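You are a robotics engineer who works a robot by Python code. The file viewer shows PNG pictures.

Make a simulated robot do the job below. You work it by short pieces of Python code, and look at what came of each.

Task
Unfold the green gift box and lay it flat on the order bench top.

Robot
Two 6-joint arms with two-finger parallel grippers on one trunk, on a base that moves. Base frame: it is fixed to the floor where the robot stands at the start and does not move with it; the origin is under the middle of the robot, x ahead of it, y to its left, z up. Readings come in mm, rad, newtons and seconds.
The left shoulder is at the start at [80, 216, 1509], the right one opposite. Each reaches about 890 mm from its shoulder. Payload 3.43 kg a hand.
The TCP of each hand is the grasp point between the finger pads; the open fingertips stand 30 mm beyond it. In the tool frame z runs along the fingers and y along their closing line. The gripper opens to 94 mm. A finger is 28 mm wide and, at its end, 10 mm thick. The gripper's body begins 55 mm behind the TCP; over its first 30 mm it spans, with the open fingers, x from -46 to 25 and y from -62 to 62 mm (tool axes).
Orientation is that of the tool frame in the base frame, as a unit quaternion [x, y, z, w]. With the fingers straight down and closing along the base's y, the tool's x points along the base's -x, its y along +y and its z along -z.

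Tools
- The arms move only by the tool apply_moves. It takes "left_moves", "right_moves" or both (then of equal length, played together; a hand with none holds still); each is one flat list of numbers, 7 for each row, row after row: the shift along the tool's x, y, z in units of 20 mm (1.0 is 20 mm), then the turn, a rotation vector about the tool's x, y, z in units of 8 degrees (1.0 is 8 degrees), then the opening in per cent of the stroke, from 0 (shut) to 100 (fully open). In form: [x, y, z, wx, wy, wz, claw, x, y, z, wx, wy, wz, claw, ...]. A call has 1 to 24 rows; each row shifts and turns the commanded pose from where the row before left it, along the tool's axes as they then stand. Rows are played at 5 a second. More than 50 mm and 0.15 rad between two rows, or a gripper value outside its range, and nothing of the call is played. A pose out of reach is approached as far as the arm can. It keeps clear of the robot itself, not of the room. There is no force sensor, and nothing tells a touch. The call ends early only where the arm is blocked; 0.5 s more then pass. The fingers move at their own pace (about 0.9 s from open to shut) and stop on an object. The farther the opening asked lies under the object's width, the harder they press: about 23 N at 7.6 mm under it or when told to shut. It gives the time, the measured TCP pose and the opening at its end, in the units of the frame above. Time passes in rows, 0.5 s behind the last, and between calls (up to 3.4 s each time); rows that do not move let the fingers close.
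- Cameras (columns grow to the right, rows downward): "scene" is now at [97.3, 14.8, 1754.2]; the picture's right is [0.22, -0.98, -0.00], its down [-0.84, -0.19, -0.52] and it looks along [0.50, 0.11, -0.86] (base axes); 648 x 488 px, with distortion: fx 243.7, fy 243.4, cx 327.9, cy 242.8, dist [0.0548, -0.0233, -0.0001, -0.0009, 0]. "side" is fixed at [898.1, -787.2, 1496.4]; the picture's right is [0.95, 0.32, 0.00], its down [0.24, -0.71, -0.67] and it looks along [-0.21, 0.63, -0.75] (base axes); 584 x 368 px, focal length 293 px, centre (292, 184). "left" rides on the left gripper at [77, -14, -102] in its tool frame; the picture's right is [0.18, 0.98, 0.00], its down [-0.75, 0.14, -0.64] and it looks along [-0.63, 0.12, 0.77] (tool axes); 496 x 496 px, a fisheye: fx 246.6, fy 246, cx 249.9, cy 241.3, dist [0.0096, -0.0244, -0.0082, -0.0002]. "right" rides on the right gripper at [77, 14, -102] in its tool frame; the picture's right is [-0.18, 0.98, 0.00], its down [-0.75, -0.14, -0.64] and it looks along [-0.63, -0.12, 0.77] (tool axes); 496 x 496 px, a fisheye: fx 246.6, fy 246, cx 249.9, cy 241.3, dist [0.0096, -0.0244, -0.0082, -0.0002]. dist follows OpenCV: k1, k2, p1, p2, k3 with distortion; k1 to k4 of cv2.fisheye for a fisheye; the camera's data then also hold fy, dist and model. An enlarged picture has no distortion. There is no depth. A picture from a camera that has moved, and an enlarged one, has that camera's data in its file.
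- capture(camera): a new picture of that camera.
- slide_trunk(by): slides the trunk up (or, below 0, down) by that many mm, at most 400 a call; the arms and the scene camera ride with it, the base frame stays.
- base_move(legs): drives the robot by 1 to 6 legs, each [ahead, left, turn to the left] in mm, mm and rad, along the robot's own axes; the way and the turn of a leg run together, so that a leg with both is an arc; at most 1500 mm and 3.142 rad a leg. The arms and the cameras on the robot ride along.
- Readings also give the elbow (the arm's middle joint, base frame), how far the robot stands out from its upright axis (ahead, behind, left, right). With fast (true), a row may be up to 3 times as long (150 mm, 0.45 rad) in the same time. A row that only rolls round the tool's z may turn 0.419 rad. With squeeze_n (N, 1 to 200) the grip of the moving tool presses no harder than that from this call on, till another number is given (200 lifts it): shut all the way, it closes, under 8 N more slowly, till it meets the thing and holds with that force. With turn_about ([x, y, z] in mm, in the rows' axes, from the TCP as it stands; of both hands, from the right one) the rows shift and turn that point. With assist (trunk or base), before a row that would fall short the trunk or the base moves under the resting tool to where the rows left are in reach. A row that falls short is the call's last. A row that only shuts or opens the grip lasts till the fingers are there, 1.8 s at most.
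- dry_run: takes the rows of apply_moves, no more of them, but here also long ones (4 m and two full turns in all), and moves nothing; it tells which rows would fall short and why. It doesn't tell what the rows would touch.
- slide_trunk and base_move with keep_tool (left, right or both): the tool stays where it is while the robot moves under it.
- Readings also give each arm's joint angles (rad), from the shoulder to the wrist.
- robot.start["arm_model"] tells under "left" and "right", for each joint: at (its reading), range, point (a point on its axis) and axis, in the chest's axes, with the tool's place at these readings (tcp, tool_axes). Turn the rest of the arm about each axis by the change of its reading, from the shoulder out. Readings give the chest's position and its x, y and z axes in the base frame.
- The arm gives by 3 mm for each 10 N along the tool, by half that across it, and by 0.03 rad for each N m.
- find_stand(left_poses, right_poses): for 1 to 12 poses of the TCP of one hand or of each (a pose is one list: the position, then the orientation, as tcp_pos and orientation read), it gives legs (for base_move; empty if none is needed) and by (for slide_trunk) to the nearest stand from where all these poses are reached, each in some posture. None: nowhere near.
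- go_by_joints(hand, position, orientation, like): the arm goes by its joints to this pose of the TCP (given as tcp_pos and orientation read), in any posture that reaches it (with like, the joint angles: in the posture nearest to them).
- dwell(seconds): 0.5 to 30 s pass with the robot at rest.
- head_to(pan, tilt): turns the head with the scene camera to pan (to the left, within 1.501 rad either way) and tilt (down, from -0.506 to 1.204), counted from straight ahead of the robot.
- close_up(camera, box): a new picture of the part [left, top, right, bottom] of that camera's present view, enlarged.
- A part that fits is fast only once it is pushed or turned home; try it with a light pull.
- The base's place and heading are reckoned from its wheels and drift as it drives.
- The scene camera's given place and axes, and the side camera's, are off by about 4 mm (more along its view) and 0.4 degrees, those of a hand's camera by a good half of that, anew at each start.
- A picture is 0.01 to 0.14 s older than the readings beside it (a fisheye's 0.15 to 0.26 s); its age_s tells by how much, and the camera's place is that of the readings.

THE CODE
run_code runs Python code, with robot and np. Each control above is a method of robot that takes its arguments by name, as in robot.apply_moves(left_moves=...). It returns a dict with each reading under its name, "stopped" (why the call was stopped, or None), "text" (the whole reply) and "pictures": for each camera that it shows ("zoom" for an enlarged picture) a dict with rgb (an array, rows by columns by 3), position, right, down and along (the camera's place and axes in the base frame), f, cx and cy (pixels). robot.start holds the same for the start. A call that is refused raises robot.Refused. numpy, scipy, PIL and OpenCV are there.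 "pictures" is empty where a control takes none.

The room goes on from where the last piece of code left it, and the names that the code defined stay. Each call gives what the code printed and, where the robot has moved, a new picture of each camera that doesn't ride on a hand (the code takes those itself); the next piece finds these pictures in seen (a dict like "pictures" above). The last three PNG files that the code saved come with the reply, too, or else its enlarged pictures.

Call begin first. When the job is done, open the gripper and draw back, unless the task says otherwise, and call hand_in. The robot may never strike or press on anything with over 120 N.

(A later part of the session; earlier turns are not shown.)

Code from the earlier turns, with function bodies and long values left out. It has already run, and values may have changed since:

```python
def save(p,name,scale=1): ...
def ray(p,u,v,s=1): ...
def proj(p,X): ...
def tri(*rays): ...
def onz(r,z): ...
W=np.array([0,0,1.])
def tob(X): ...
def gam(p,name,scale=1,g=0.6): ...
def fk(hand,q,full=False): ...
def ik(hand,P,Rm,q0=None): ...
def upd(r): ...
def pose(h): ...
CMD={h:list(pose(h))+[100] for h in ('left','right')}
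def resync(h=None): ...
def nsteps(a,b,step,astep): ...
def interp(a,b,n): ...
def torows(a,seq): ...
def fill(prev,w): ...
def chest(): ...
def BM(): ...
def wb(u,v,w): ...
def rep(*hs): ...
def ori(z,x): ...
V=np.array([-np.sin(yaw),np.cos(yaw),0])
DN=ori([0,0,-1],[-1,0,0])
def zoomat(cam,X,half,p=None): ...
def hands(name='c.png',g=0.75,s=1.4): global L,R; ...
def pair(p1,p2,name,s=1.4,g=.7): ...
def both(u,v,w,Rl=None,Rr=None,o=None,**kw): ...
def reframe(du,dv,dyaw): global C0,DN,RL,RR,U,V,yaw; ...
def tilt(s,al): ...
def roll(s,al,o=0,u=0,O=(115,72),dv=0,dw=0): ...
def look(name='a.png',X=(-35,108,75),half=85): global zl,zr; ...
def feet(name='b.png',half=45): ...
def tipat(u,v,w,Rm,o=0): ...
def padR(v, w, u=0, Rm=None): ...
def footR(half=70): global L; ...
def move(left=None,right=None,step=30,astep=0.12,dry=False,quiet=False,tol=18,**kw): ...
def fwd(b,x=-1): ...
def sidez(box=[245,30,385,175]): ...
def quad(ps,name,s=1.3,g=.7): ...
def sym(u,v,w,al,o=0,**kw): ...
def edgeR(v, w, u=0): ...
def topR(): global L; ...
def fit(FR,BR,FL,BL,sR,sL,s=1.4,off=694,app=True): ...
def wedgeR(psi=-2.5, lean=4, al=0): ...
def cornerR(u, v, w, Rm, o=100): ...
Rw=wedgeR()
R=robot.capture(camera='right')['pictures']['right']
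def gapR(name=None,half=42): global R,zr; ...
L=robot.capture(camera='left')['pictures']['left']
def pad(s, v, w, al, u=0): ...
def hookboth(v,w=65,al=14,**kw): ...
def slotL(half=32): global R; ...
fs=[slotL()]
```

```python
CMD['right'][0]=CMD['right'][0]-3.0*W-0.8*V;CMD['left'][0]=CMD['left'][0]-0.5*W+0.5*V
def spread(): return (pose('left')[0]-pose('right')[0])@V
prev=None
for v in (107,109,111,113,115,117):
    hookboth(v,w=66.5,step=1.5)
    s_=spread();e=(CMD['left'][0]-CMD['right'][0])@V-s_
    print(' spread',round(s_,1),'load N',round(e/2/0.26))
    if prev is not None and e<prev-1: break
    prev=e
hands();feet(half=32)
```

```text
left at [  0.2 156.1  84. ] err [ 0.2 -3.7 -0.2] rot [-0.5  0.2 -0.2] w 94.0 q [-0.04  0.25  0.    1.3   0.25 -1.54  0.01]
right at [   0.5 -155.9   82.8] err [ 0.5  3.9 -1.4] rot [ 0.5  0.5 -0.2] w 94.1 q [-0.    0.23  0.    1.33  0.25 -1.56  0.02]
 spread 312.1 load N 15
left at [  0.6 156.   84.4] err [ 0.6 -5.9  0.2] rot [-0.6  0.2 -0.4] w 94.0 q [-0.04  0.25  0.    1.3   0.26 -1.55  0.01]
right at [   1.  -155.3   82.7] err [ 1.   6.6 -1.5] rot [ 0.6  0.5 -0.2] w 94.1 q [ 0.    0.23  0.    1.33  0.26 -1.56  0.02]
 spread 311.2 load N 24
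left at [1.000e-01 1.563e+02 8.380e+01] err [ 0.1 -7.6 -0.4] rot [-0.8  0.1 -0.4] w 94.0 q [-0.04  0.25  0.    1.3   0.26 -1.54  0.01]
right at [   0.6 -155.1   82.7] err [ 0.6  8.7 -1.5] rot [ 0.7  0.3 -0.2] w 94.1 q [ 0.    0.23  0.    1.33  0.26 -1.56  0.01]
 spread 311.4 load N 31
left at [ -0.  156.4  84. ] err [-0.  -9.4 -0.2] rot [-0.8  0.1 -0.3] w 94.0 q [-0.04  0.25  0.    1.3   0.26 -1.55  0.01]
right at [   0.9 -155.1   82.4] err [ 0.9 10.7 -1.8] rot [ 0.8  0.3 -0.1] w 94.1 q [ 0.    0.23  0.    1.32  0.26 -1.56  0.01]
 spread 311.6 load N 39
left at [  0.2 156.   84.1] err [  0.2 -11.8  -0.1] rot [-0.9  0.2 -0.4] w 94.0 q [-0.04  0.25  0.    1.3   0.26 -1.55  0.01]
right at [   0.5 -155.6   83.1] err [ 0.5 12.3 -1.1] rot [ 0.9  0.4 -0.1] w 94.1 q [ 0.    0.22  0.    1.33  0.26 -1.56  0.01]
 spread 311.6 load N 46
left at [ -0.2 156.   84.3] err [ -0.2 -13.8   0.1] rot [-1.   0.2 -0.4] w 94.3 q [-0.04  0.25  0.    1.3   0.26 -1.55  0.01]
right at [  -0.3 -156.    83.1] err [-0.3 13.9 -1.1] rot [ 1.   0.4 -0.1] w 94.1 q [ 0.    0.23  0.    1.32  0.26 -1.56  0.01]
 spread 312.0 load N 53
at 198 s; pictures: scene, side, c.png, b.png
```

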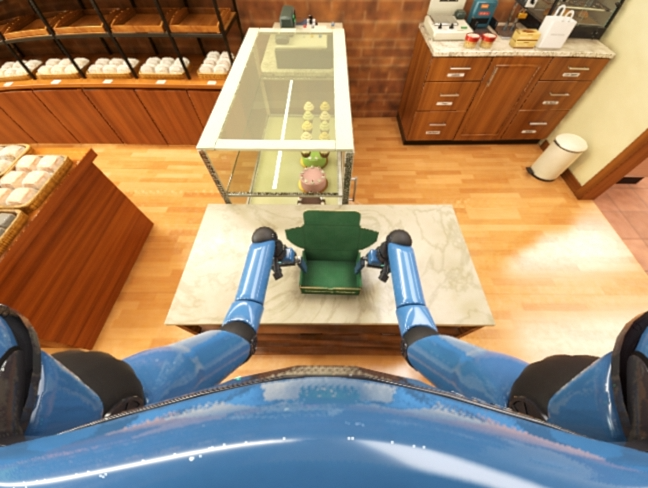

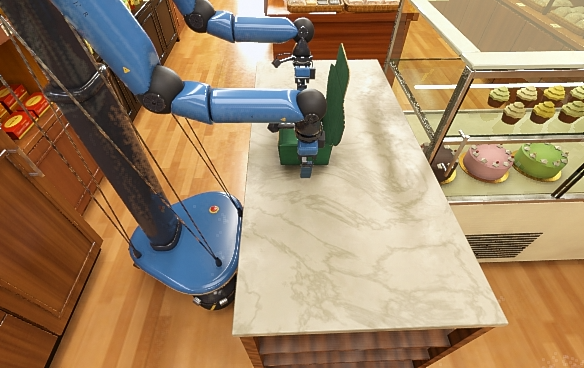

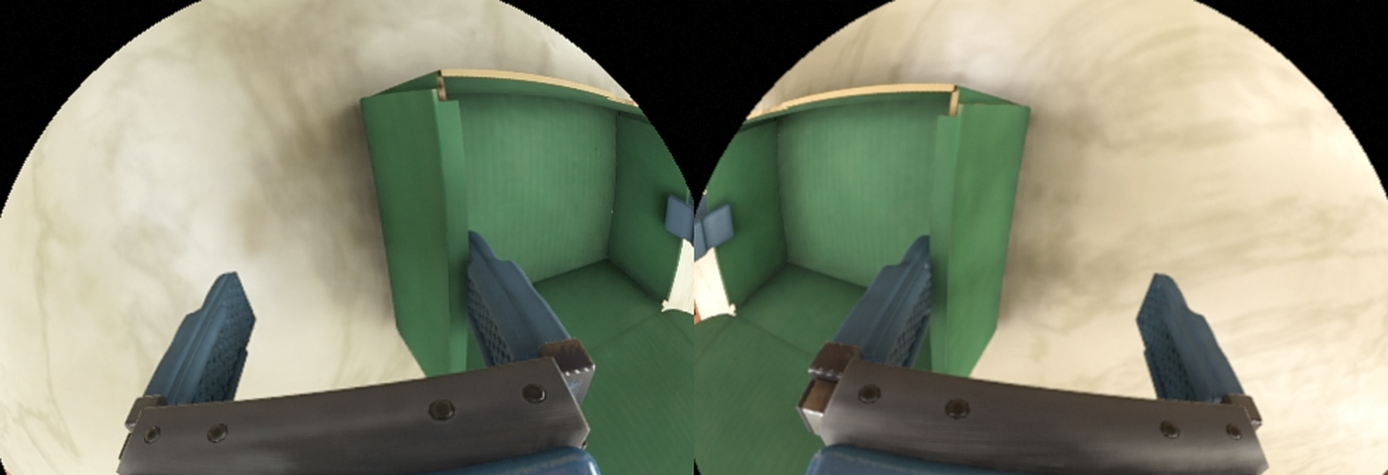

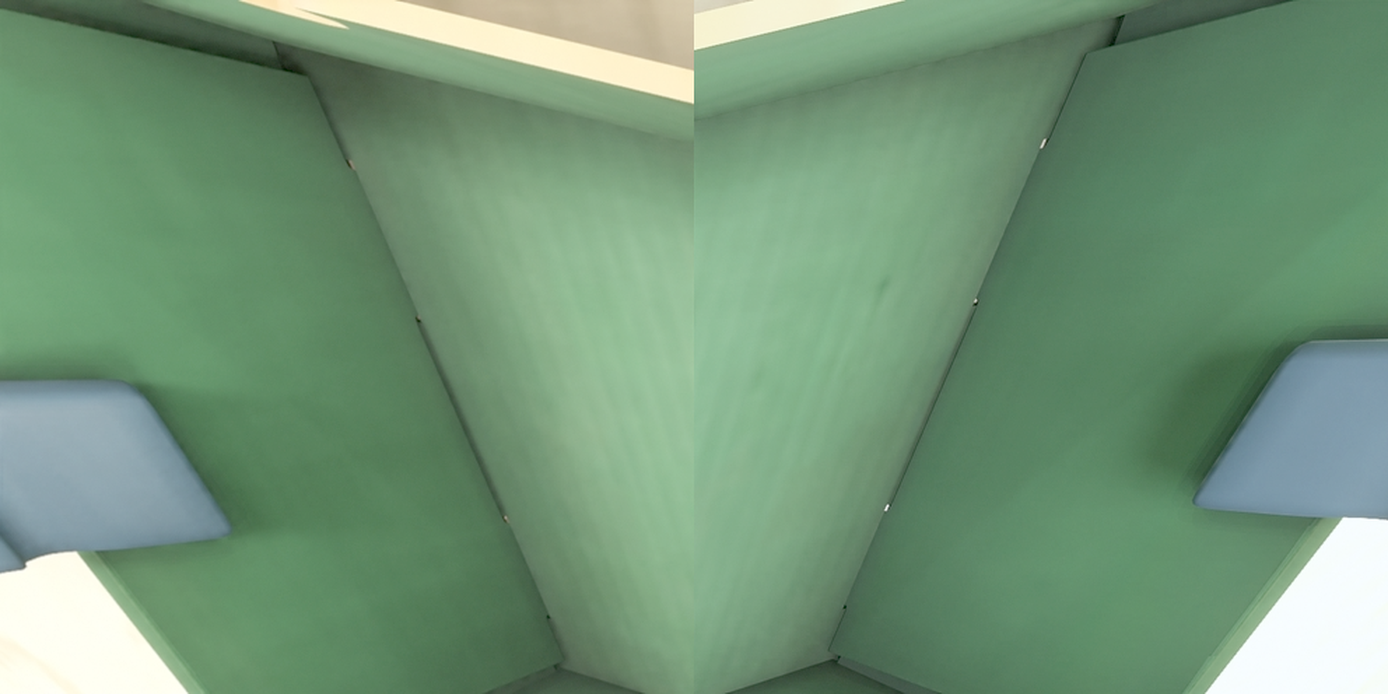

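```python
hookboth(102,w=66,step=2,tol=25);hookboth(92,w=66,step=4);hookboth(92,100)
move(left=[(wb(-15,115,135),DN,50)],right=[(wb(-15,-115,135),DN,50)])
look(X=(-10,100,70),half=95)
```

```text
left at [  1.2 154.   83.2] err [ 1.2 -0.9 -0.5] rot [-0.1  0.2 -0.1] w 93.5 q [-0.04  0.25  0.    1.3   0.24 -1.55  0.02]
right at [   0.5 -155.4   82.8] err [ 0.5 -0.6 -0.9] rot [ 0.2  0.4 -0.2] w 93.7 q [-0.    0.23  0.    1.33  0.25 -1.56  0.02]
left at [ -1.  144.8  83.6] err [-1.  -0.1 -0.1] rot [0.2 0.2 0.2] w 93.8 q [-0.07  0.25  0.    1.3   0.24 -1.54  0.05]
right at [  -0.5 -146.5   83.4] err [-0.5 -1.6 -0.3] rot [ 0.2  0.4 -0.2] w 93.5 q [-0.02  0.23  0.    1.33  0.25 -1.55  0.04]
left at [  0.2 145.1 119.2] err [0.2 0.2 1.5] rot [0.2 0.2 0.2] w 93.8 q [-0.07  0.24  0.    1.42  0.24 -1.65  0.07]
right at [   1.  -146.5  117.7] err [ 1.  -1.6 -0. ] rot [ 0.1  0.3 -0.4] w 93.5 q [-0.02  0.22  0.    1.44  0.25 -1.66  0.07]
left at [-14.1 116.  134. ] err [ 0.9  1.  -1. ] rot [0.  0.2 0.3] w 47.8 q [-0.25  0.23  0.    1.5   0.   -1.74  0.24]
right at [ -14.5 -116.4  134.7] err [ 0.5 -1.4 -0.3] rot [ 0.3  0.3 -0.4] w 46.9 q [-0.21  0.21  0.    1.53  0.   -1.75  0.23]
at 203 s; pictures: scene, side, c.png, a.png
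```

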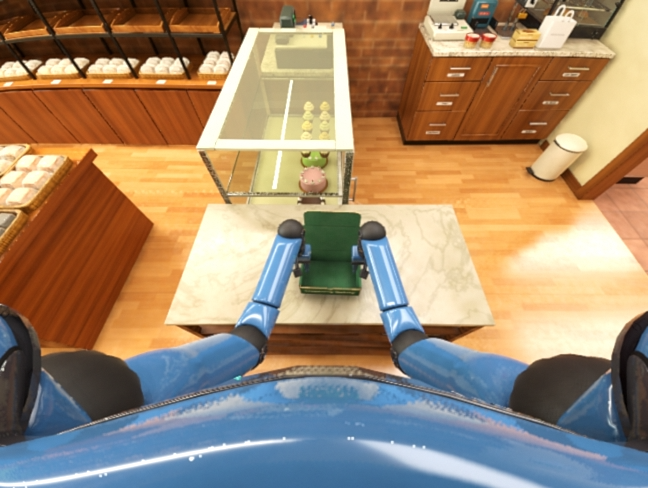

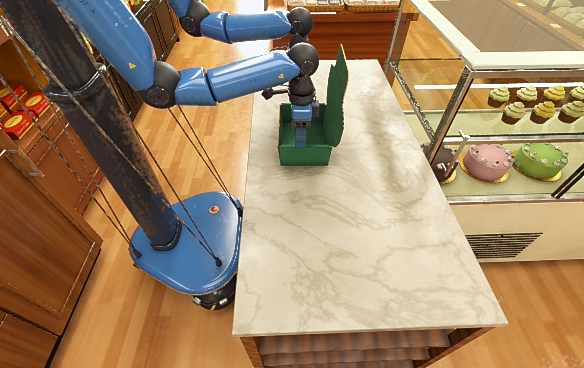

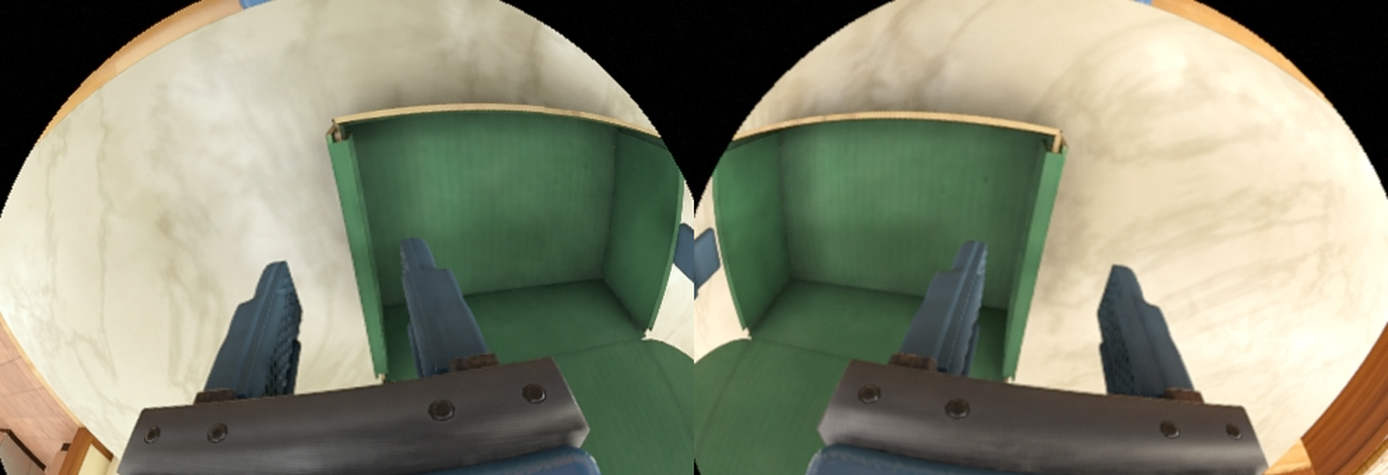

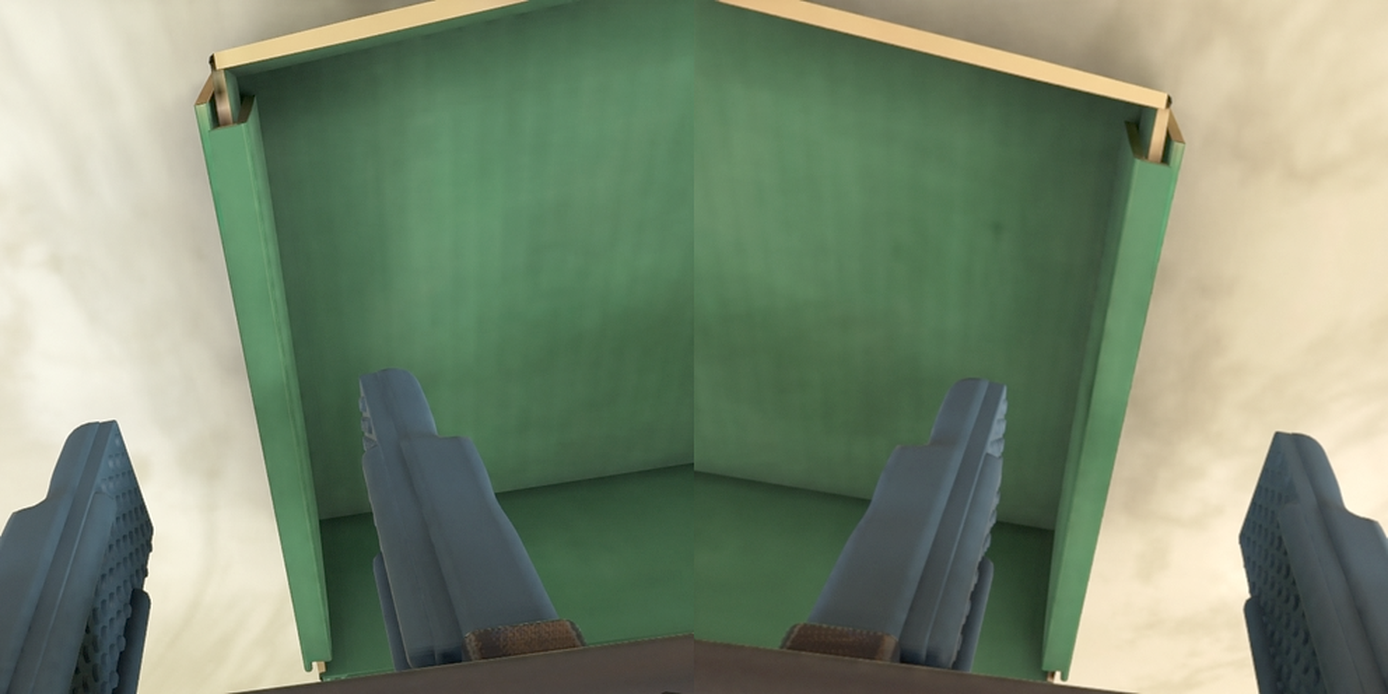

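```python
fit((194,105),(305,671),(1185,143),(1069,680),(240,123),(1136,158))
T70=tilt(-1,70);T25=tilt(1,25)
rw=[tipat(-15,-170,110,tilt(-1,30)),tipat(0,-150,90,T70),tipat(0,-122,79,T70)]
lw=[tipat(-10,60,110,tilt(1,10)),tipat(0,-60,105,T25),tipat(0,-88,59,T25)]
move(right=rw,dry=True);move(left=lw,dry=True)
move(right=rw);move(left=lw)
move(left=[tipat(0,-96,59,T25)],right=[tipat(0,-117,76.5,T70)],step=2)
hands()
def endR(half=55):
    global R
    R=robot.capture(camera='right')['pictures']['right']
    return zoomat('right',wb(-30,-112,76),half,R)
f0=footR();pair(endR(80),f0,'a.png',1.4,.6)
```

```text
FR [ -78.6 -115.3   79. ]
BR [  75.5 -116.9   79. ]
sR [ -74.1 -107.5   79. ]
FL [-71.1 114.9  79. ]
BL [ 79.1 113.7  79. ]
sL [-67.  106.3  79. ]
front mid [-74.85  -0.2   79.  ] yaw -1.8676788394341723 -0.5271891397632881
right 13 rows; worst 0.0 at 5 [ -12.5 -183.9  130. ] [ 0.24  0.2   0.    1.41  0.63 -1.72 -0.14] qend [ 0.31  0.49  0.    0.5   1.13 -1.59 -0.64] maxjump 0.3
left 8 rows; worst 0.0 at 6 [  0.  -61.3 109.2] [-0.43  0.37  0.    1.16  0.41 -1.37  0.34] qend [-0.45  0.41  0.    1.03  0.42 -1.28  0.33] maxjump 0.13
right at [  -0.7 -151.2   87.8] err [-0.7 -1.  -1.5] rot [ 0.1  0.6 -0.3] w 0.0 q [ 0.31  0.48  0.    0.51  1.13 -1.6  -0.63]
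left at [ -0.3 -74.   84.2] err [-0.3  1.3 -2. ] rot [-0.2  0.5 -0.2] w 0.2 q [-0.45  0.41  0.    1.02  0.42 -1.28  0.32]
left at [ -0.8 -82.   85.6] err [-0.8  1.3 -0.6] rot [ 0.   0.5 -0.1] w 0.2 q [-0.47  0.42  0.    1.01  0.42 -1.27  0.34]
right at [   0.4 -146.9   86.4] err [ 0.4 -1.7 -0.4] rot [ 0.1  0.6 -0.3] w 0.0 q [ 0.3   0.49  0.    0.48  1.14 -1.58 -0.64]
at 210 s; pictures: scene, side, c.png, a.png
```

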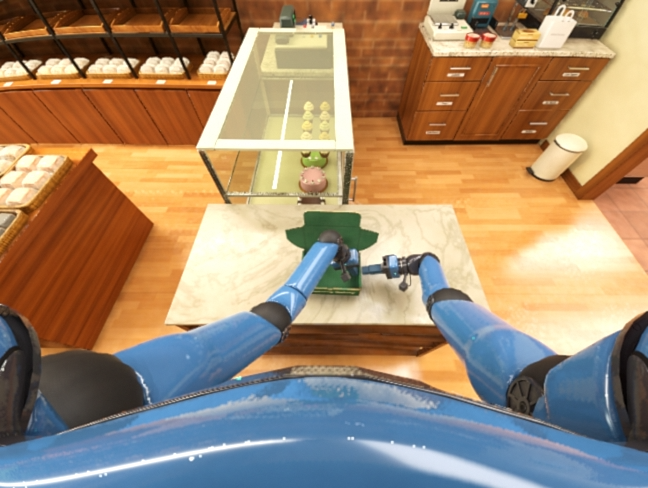

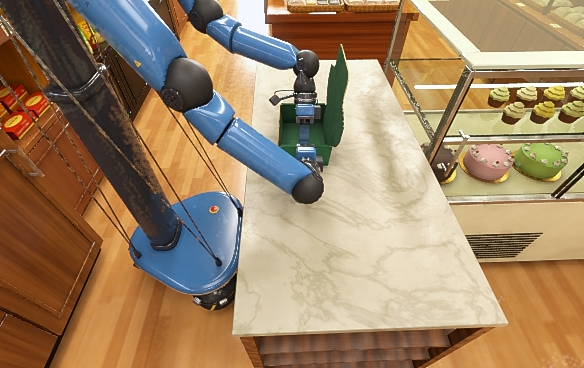

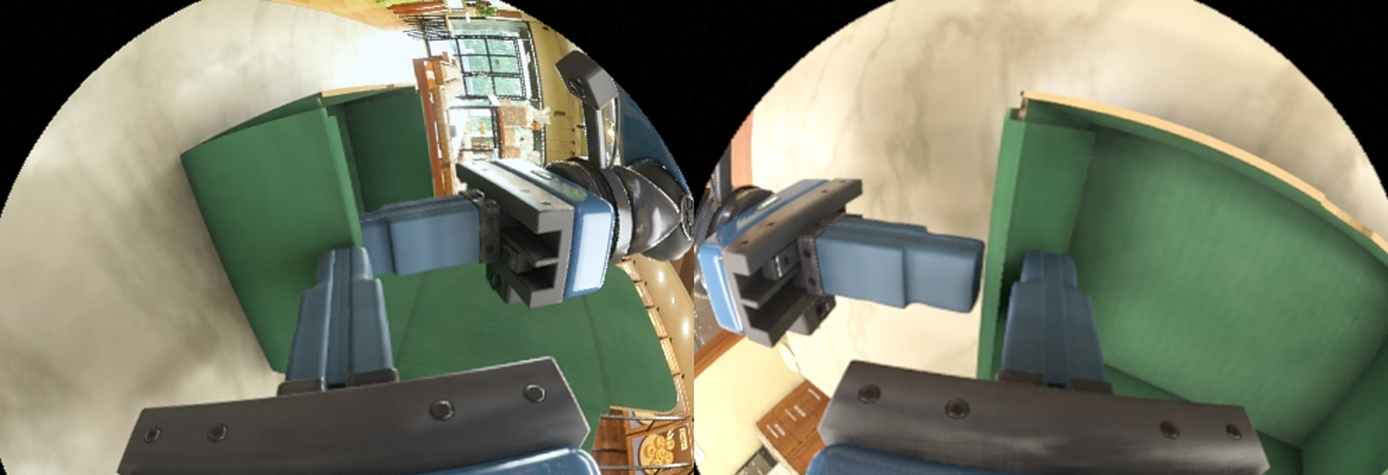

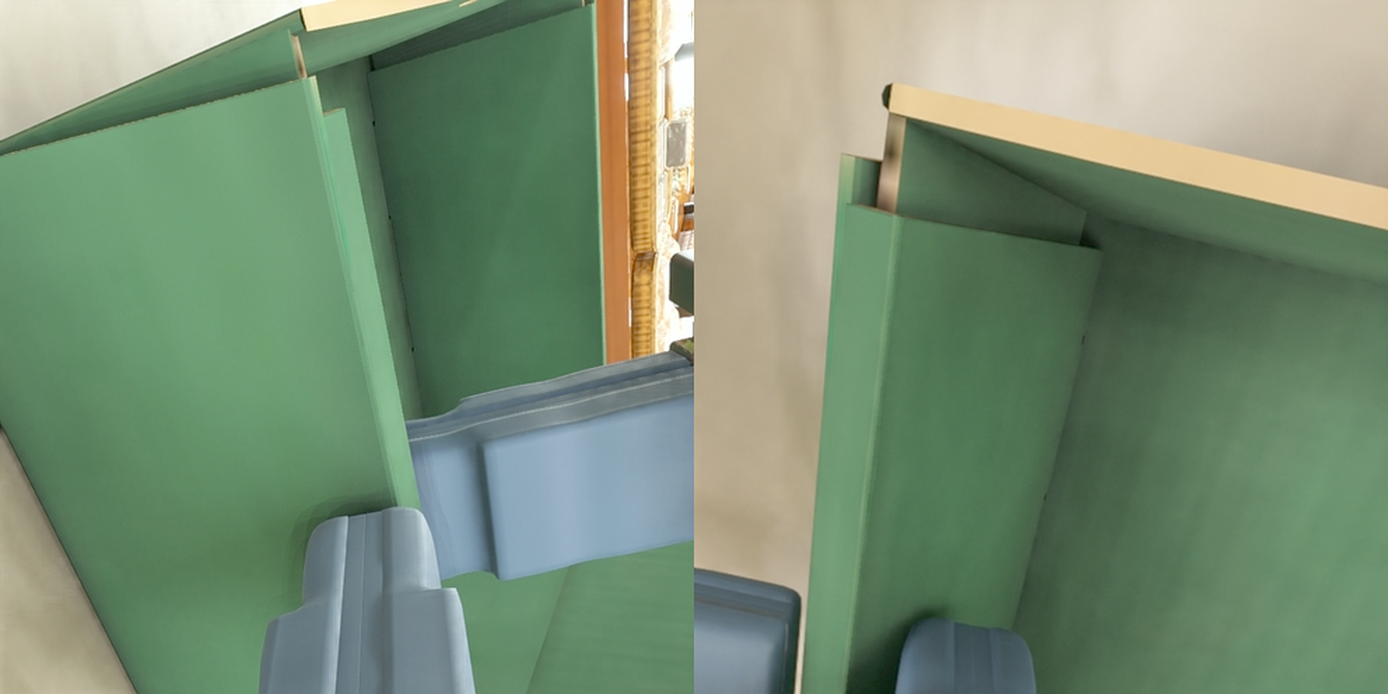

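```python
fs=[]
def sh(n,t):
    move(left=[tipat(0,-97.5-n,59+t,T25)],right=[tipat(0,-115+n,76.5-t,T70)],step=1.5,tol=26)
    return tob(pose('left')[0])[2],tob(pose('right')[0])[2]
sh(3,0);w0=sh(7,2);w0=sh(12,4);fs.append(footR())
for t in (6,8,10):
    w1=sh(12,t);fs.append(footR())
    if w1[0]>w0[0]+2.5 or w1[1]<w0[1]-2.5: break
while len(fs)<4: fs.append(endR(80))
quad(fs,'a.png',1.3,.6);hands()
```

```text
left at [  1.4 -84.2  85.3] err [ 1.4  3.6 -0.9] rot [0.3 0.5 0. ] w 0.2 q [-0.47  0.43  0.    1.    0.41 -1.27  0.34]
right at [  -1.3 -143.3   86.8] err [-1.3 -3.1  0. ] rot [ 0.   0.5 -0.2] w 0.0 q [ 0.3   0.48  0.    0.5   1.14 -1.58 -0.63]
left at [ -0.1 -87.2  85.9] err [-0.1  4.6 -2.3] rot [0.8 0.5 0.1] w 0.2 q [-0.48  0.43  0.    0.99  0.4  -1.27  0.35]
right at [  -1.1 -142.4   87.8] err [-1.1 -6.3  3. ] rot [ 0.1  0.6 -0.1] w 0.0 q [ 0.3   0.49  0.    0.48  1.14 -1.58 -0.64]
left at [  0.7 -86.5  86.5] err [ 0.7 10.3 -3.7] rot [1.6 0.5 0.2] w 0.2 q [-0.48  0.44  0.    0.99  0.39 -1.27  0.37]
right at [  -0.5 -142.2   87.7] err [ -0.5 -11.    4.9] rot [ 0.3  0.5 -0. ] w 0.0 q [ 0.3   0.5   0.    0.46  1.14 -1.58 -0.65]
left at [  0.7 -86.5  86.6] err [ 0.7 10.3 -5.6] rot [1.9 0.4 0.2] w 0.2 q [-0.49  0.44  0.    0.99  0.38 -1.27  0.37]
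right at [   0.7 -140.7   88. ] err [ 0.7 -9.5  7.2] rot [0.4 0.4 0.1] w 0.0 q [ 0.3   0.51  0.    0.44  1.14 -1.57 -0.66]
left at [  0.4 -86.1  86.8] err [ 0.4 10.7 -7.4] rot [2.2 0.5 0.3] w 0.2 q [-0.49  0.44  0.    0.99  0.38 -1.27  0.38]
right at [   0.6 -140.6   87.6] err [ 0.6 -9.4  8.8] rot [ 0.9  0.5 -0.1] w 0.0 q [ 0.3   0.53  0.    0.39  1.15 -1.57 -0.68]
left at [ -1.5 -86.2  90. ] err [-1.5 10.6 -6.2] rot [2.  0.3 0.3] w 0.2 q [-0.49  0.44  0.    1.01  0.38 -1.28  0.38]
right at [  -0.5 -141.9   84.5] err [ -0.5 -10.7   7.7] rot [ 1.1  0.3 -0.2] w 0.0 q [ 0.3   0.56  0.    0.32  1.15 -1.55 -0.72]
at 215 s; pictures: scene, side, a.png, c.png
```

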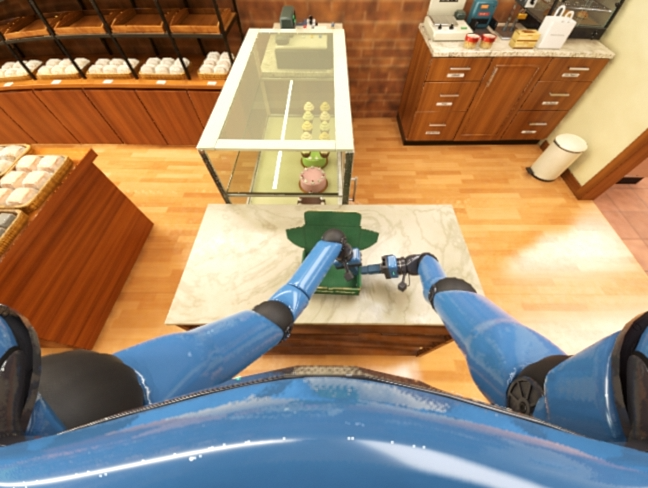

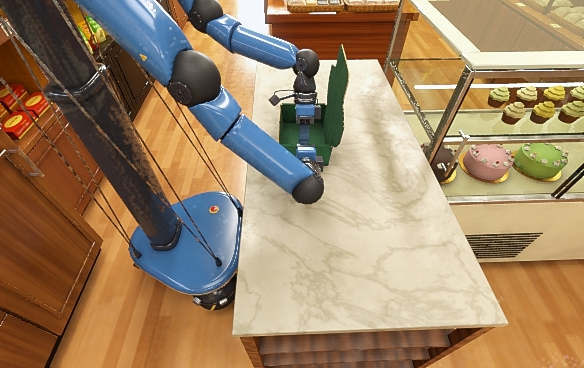

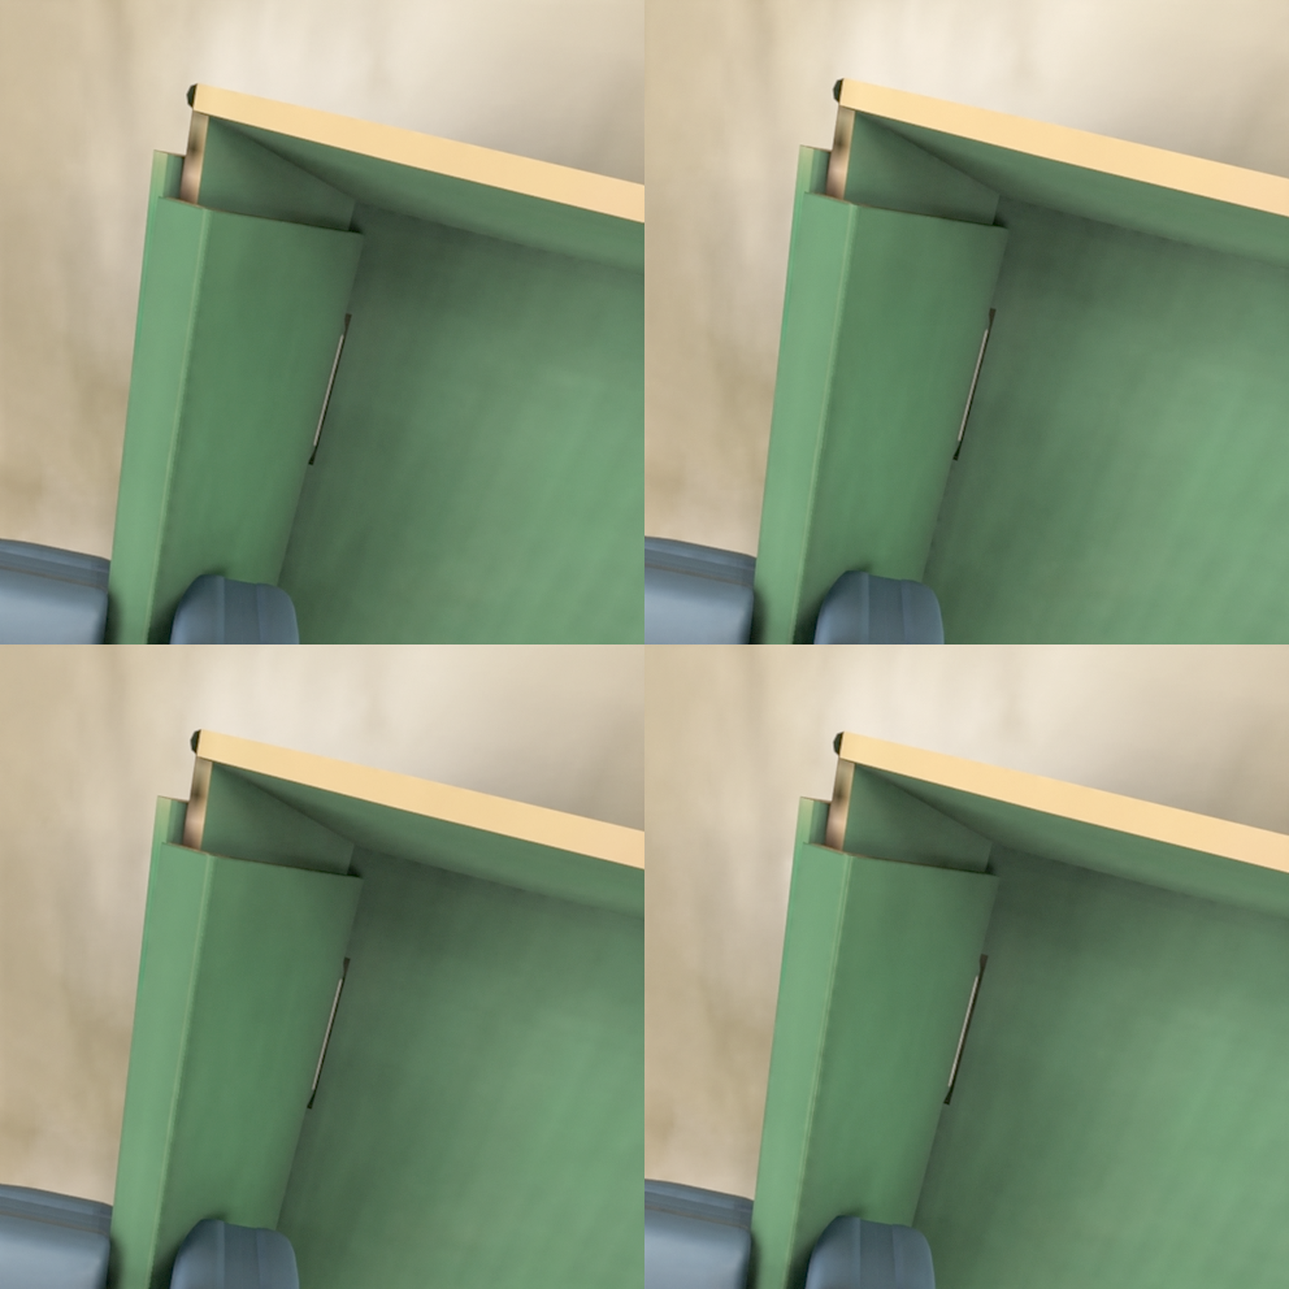

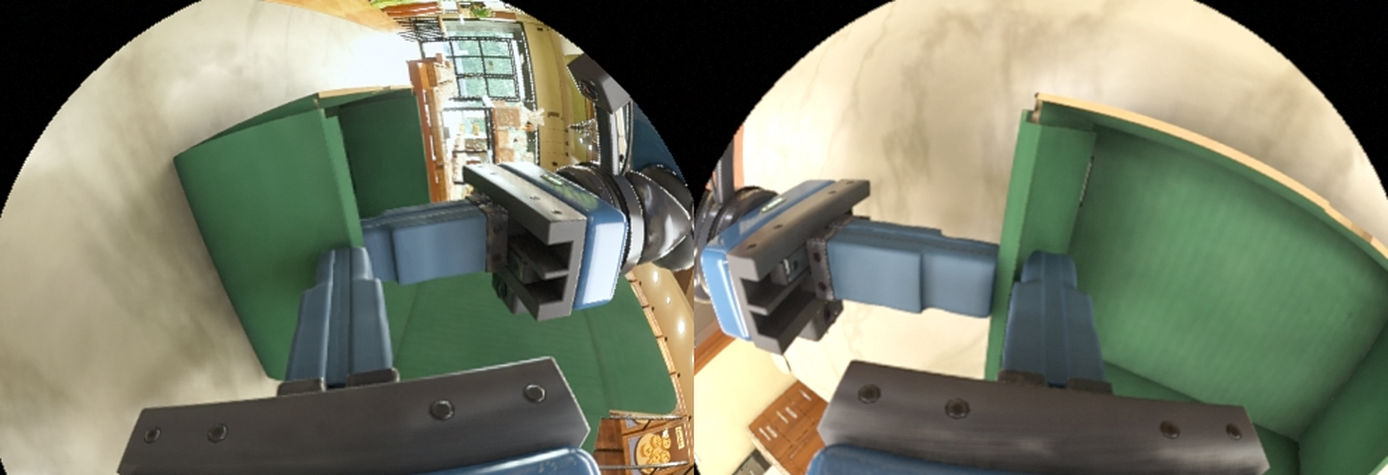

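```python
def edgeZ():
    global L
    L=robot.capture(camera='left')['pictures']['left']
    return zoomat('left',wb(-69,-105,48),36,L)
e1=edgeZ();r1=endR(45)
move(left=[tipat(0,-102,64,T25)],right=[tipat(0,-110,73,T70)],step=1.5,tol=26)
move(left=[tipat(0,-92,63,T25)],right=[tipat(0,-121,75,T70)],step=1.5,tol=26)
e2=edgeZ();r2=endR(45)
quad([e1,e2,r1,r2],'a.png',1.5,.6)
```

```text
left at [  0.3 -85.8  88.4] err [ 0.3  3.6 -2.8] rot [0.6 0.4 0. ] w 0.2 q [-0.48  0.43  0.    1.01  0.4  -1.28  0.36]
right at [   0.3 -143.3   84.6] err [ 0.3 -5.1  1.3] rot [ 0.   0.4 -0.3] w 0.0 q [ 0.3   0.5   0.    0.45  1.14 -1.57 -0.65]
left at [ -0.  -76.9  89. ] err [-0.   2.4 -1.2] rot [ 0.   0.4 -0.2] w 0.2 q [-0.46  0.41  0.    1.03  0.42 -1.29  0.34]
right at [  -0.  -151.7   85.6] err [-0.  -2.5  0.3] rot [ 0.   0.4 -0.3] w 0.0 q [ 0.32  0.51  0.    0.44  1.13 -1.58 -0.66]
at 219 s; pictures: scene, side, a.png
```

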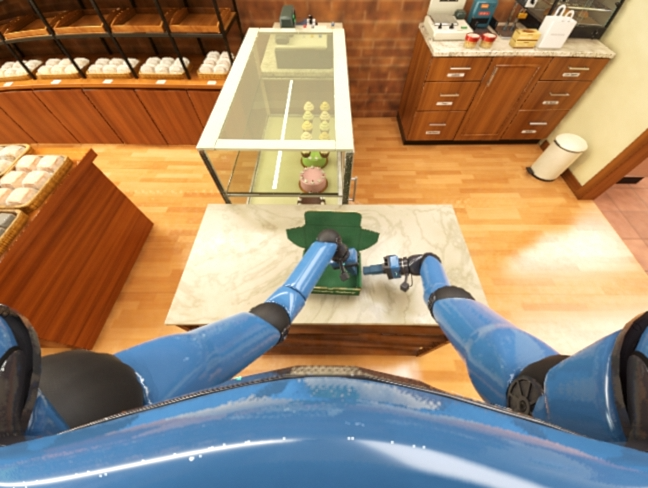

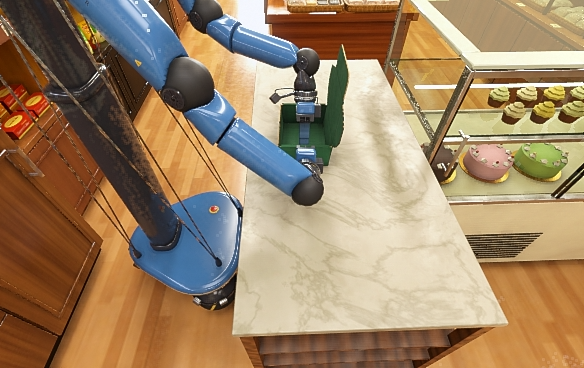

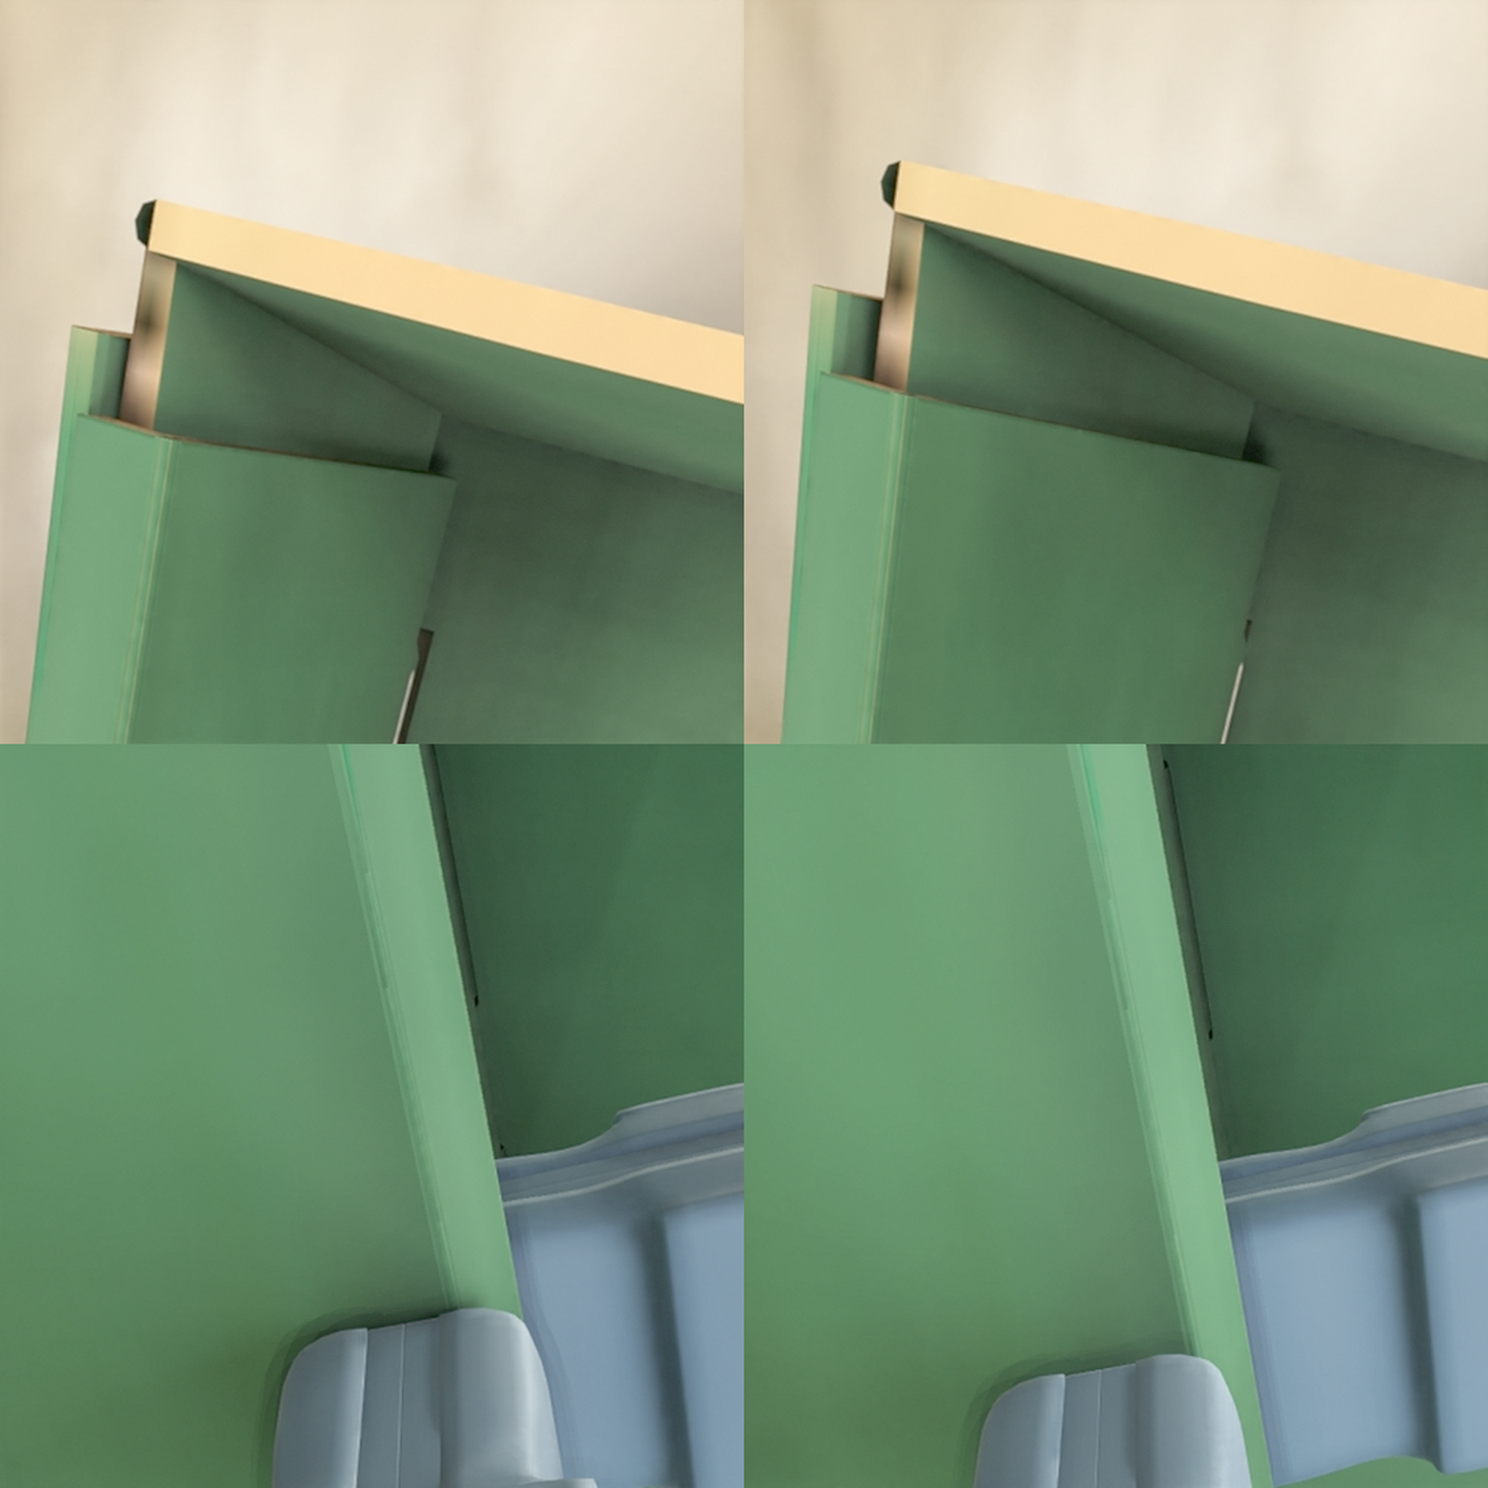

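```python
move(right=[tipat(0,-160,95,T70),tipat(-15,-175,115,tilt(-1,30)),(wb(-15,-160,135),DN,100)])
CMD['left'][0]=CMD['left'][0]+1.3*V-1.0*W;CMD['right'][0]=CMD['right'][0]-1.3*V
TL=tilt(1,15);TR=tilt(-1,6)
move(left=[tipat(0,-35,50,TL),tipat(0,-35,10,TL)],step=15)
move(left=[tipat(0,-35,-2,TL)],step=3)
move(right=[padR(-92,95),padR(-92,58),padR(-100,58)],step=10)
hands();f0=footR();gam(f0,'a.png',1.4,.55)
```

```text
right at [ -13.8 -162.2  134.9] err [ 1.2 -2.2 -0.1] rot [ 0.1  0.3 -0.2] w 94.1 q [-0.1   0.18  0.    1.58  0.   -1.76  0.14]
left at [ -0.6 -28.4  39.2] err [-0.6 -1.2  0.2] rot [-0.1  0.4  0. ] w 0.2 q [-0.43  0.44  0.    0.87  0.26 -1.22  0.31]
left at [ -0.1 -26.8  33.4] err [-0.1  0.4  6.4] rot [-0.2  0.2  0.1] w 0.2 q [-0.43  0.45  0.    0.82  0.27 -1.19  0.3 ]
right at [  -0.3 -150.5   83.6] err [-0.3 -0.6  0.7] rot [ 0.1  0.3 -0. ] w 94.1 q [-0.08  0.23  0.    1.34  0.11 -1.57  0.12]
at 227 s; pictures: scene, side, c.png, a.png
```

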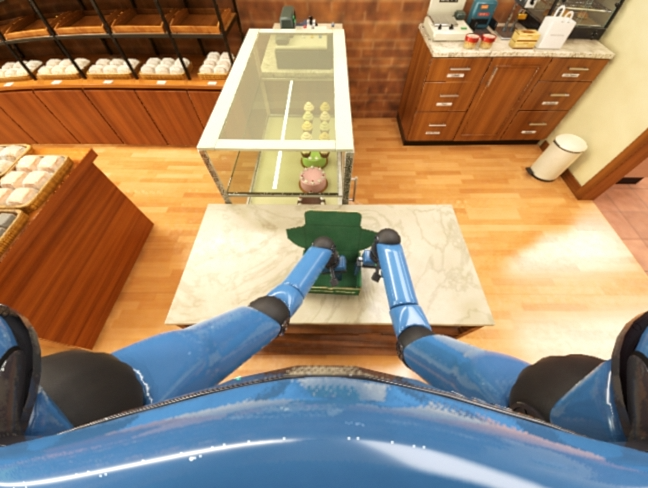

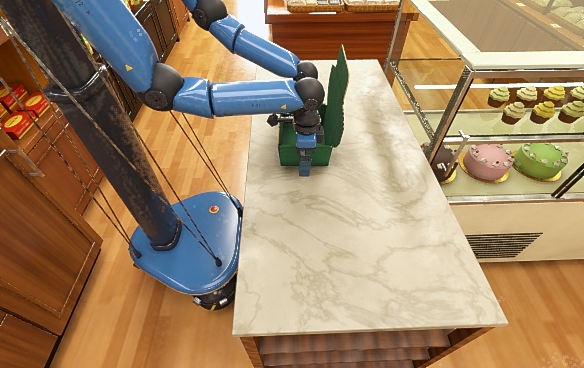

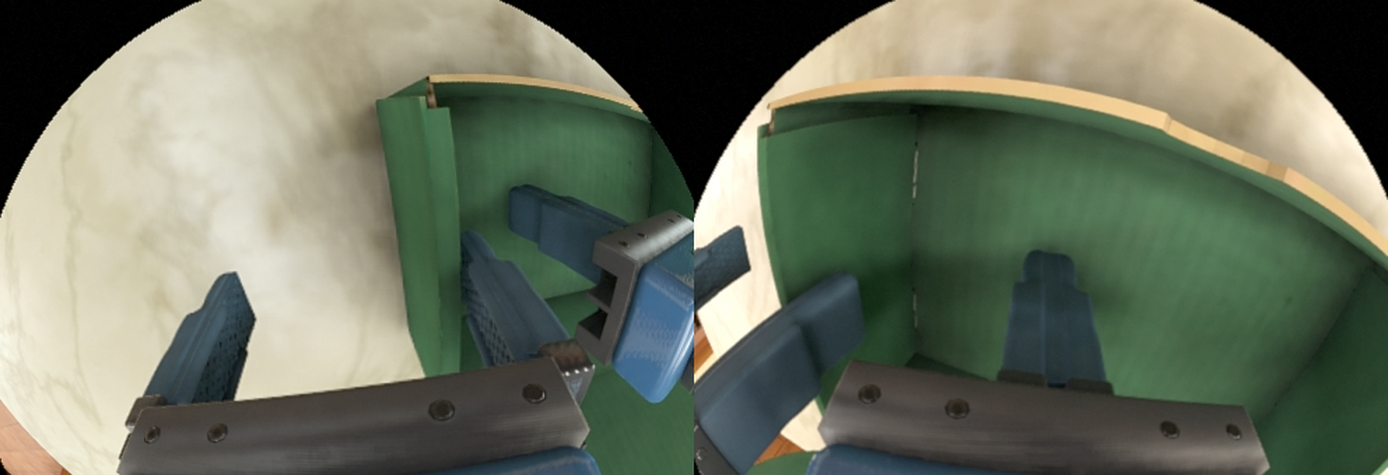

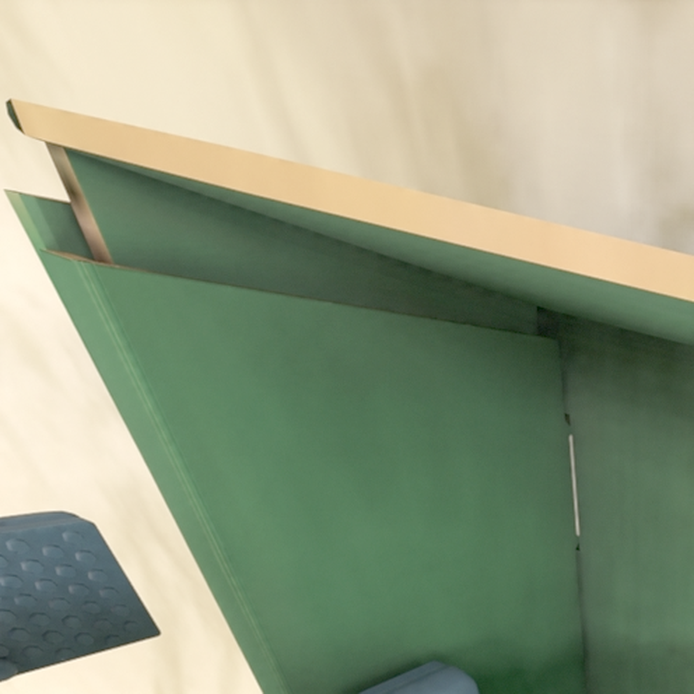

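```python
def cp(N,w,**kw):
    P=max(22,1.1*N+6)
    move(left=[tipat(0,-35+0.24*N,4.4-0.3*P,TL)],right=[padR(-103-0.3*N,w)],step=1.5,tol=32,**kw)
fs=[]
cp(3,58);fs.append(footR())
cp(10,59);fs.append(footR())
cp(28,62);cp(45,65);fs.append(footR())
cp(45,68);cp(45,70);fs.append(footR())
quad(fs,'a.png',1.3,.55);hands()
```

```text
left at [  0.1 -26.8  33.4] err [ 0.1 -0.2  6.6] rot [-0.3  0.2  0.1] w 0.2 q [-0.43  0.45  0.    0.82  0.27 -1.19  0.3 ]
right at [   0.7 -154.7   83.4] err [ 0.7 -0.9  0.5] rot [ 0.1  0.4 -0. ] w 94.1 q [-0.07  0.23  0.    1.34  0.11 -1.57  0.11]
left at [  0.1 -26.7  33.3] err [ 0.1 -1.8  6.5] rot [-0.5  0.4  0.1] w 0.2 q [-0.42  0.45  0.    0.82  0.27 -1.19  0.3 ]
right at [   0.6 -155.    83.5] err [ 0.6  0.9 -0.4] rot [ 0.1  0.4 -0. ] w 94.1 q [-0.07  0.23  0.    1.34  0.11 -1.57  0.11]
left at [  2.6 -28.1  32.1] err [ 2.6 -7.6  9.8] rot [-1.6  0.2 -0.2] w 0.2 q [-0.42  0.45  0.    0.81  0.29 -1.18  0.28]
right at [  -0.5 -155.4   84.1] err [-0.5  5.9 -2.8] rot [-0.3  0.4 -0.4] w 94.2 q [-0.06  0.22  0.    1.35  0.1  -1.57  0.11]
left at [  3.8 -25.9  31.9] err [ 3.8 -9.5 15.2] rot [-2.5 -0.  -0.2] w 0.2 q [-0.41  0.46  0.    0.8   0.31 -1.17  0.26]
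right at [   1.4 -156.2   85.4] err [ 1.4 10.2 -4.5] rot [-0.3  0.2 -0.7] w 94.2 q [-0.06  0.22  0.    1.36  0.1  -1.57  0.11]
left at [  4.1 -25.7  31.8] err [ 4.1 -9.2 15.1] rot [-2.5 -0.  -0.2] w 0.2 q [-0.41  0.46  0.    0.8   0.31 -1.17  0.26]
right at [   0.8 -157.3   87. ] err [ 0.8  9.1 -5.9] rot [-0.5  0.2 -0.7] w 94.2 q [-0.06  0.22  0.    1.36  0.1  -1.58  0.11]
left at [  4.1 -25.7  31.8] err [ 4.1 -9.2 15.1] rot [-2.5 -0.  -0.2] w 0.2 q [-0.41  0.46  0.    0.8   0.31 -1.17  0.26]
right at [  -0.3 -158.5   90.2] err [-0.3  7.9 -4.7] rot [-0.3  0.2 -0.6] w 94.2 q [-0.06  0.22  0.    1.37  0.1  -1.59  0.11]
at 233 s; pictures: scene, side, a.png, c.png
```

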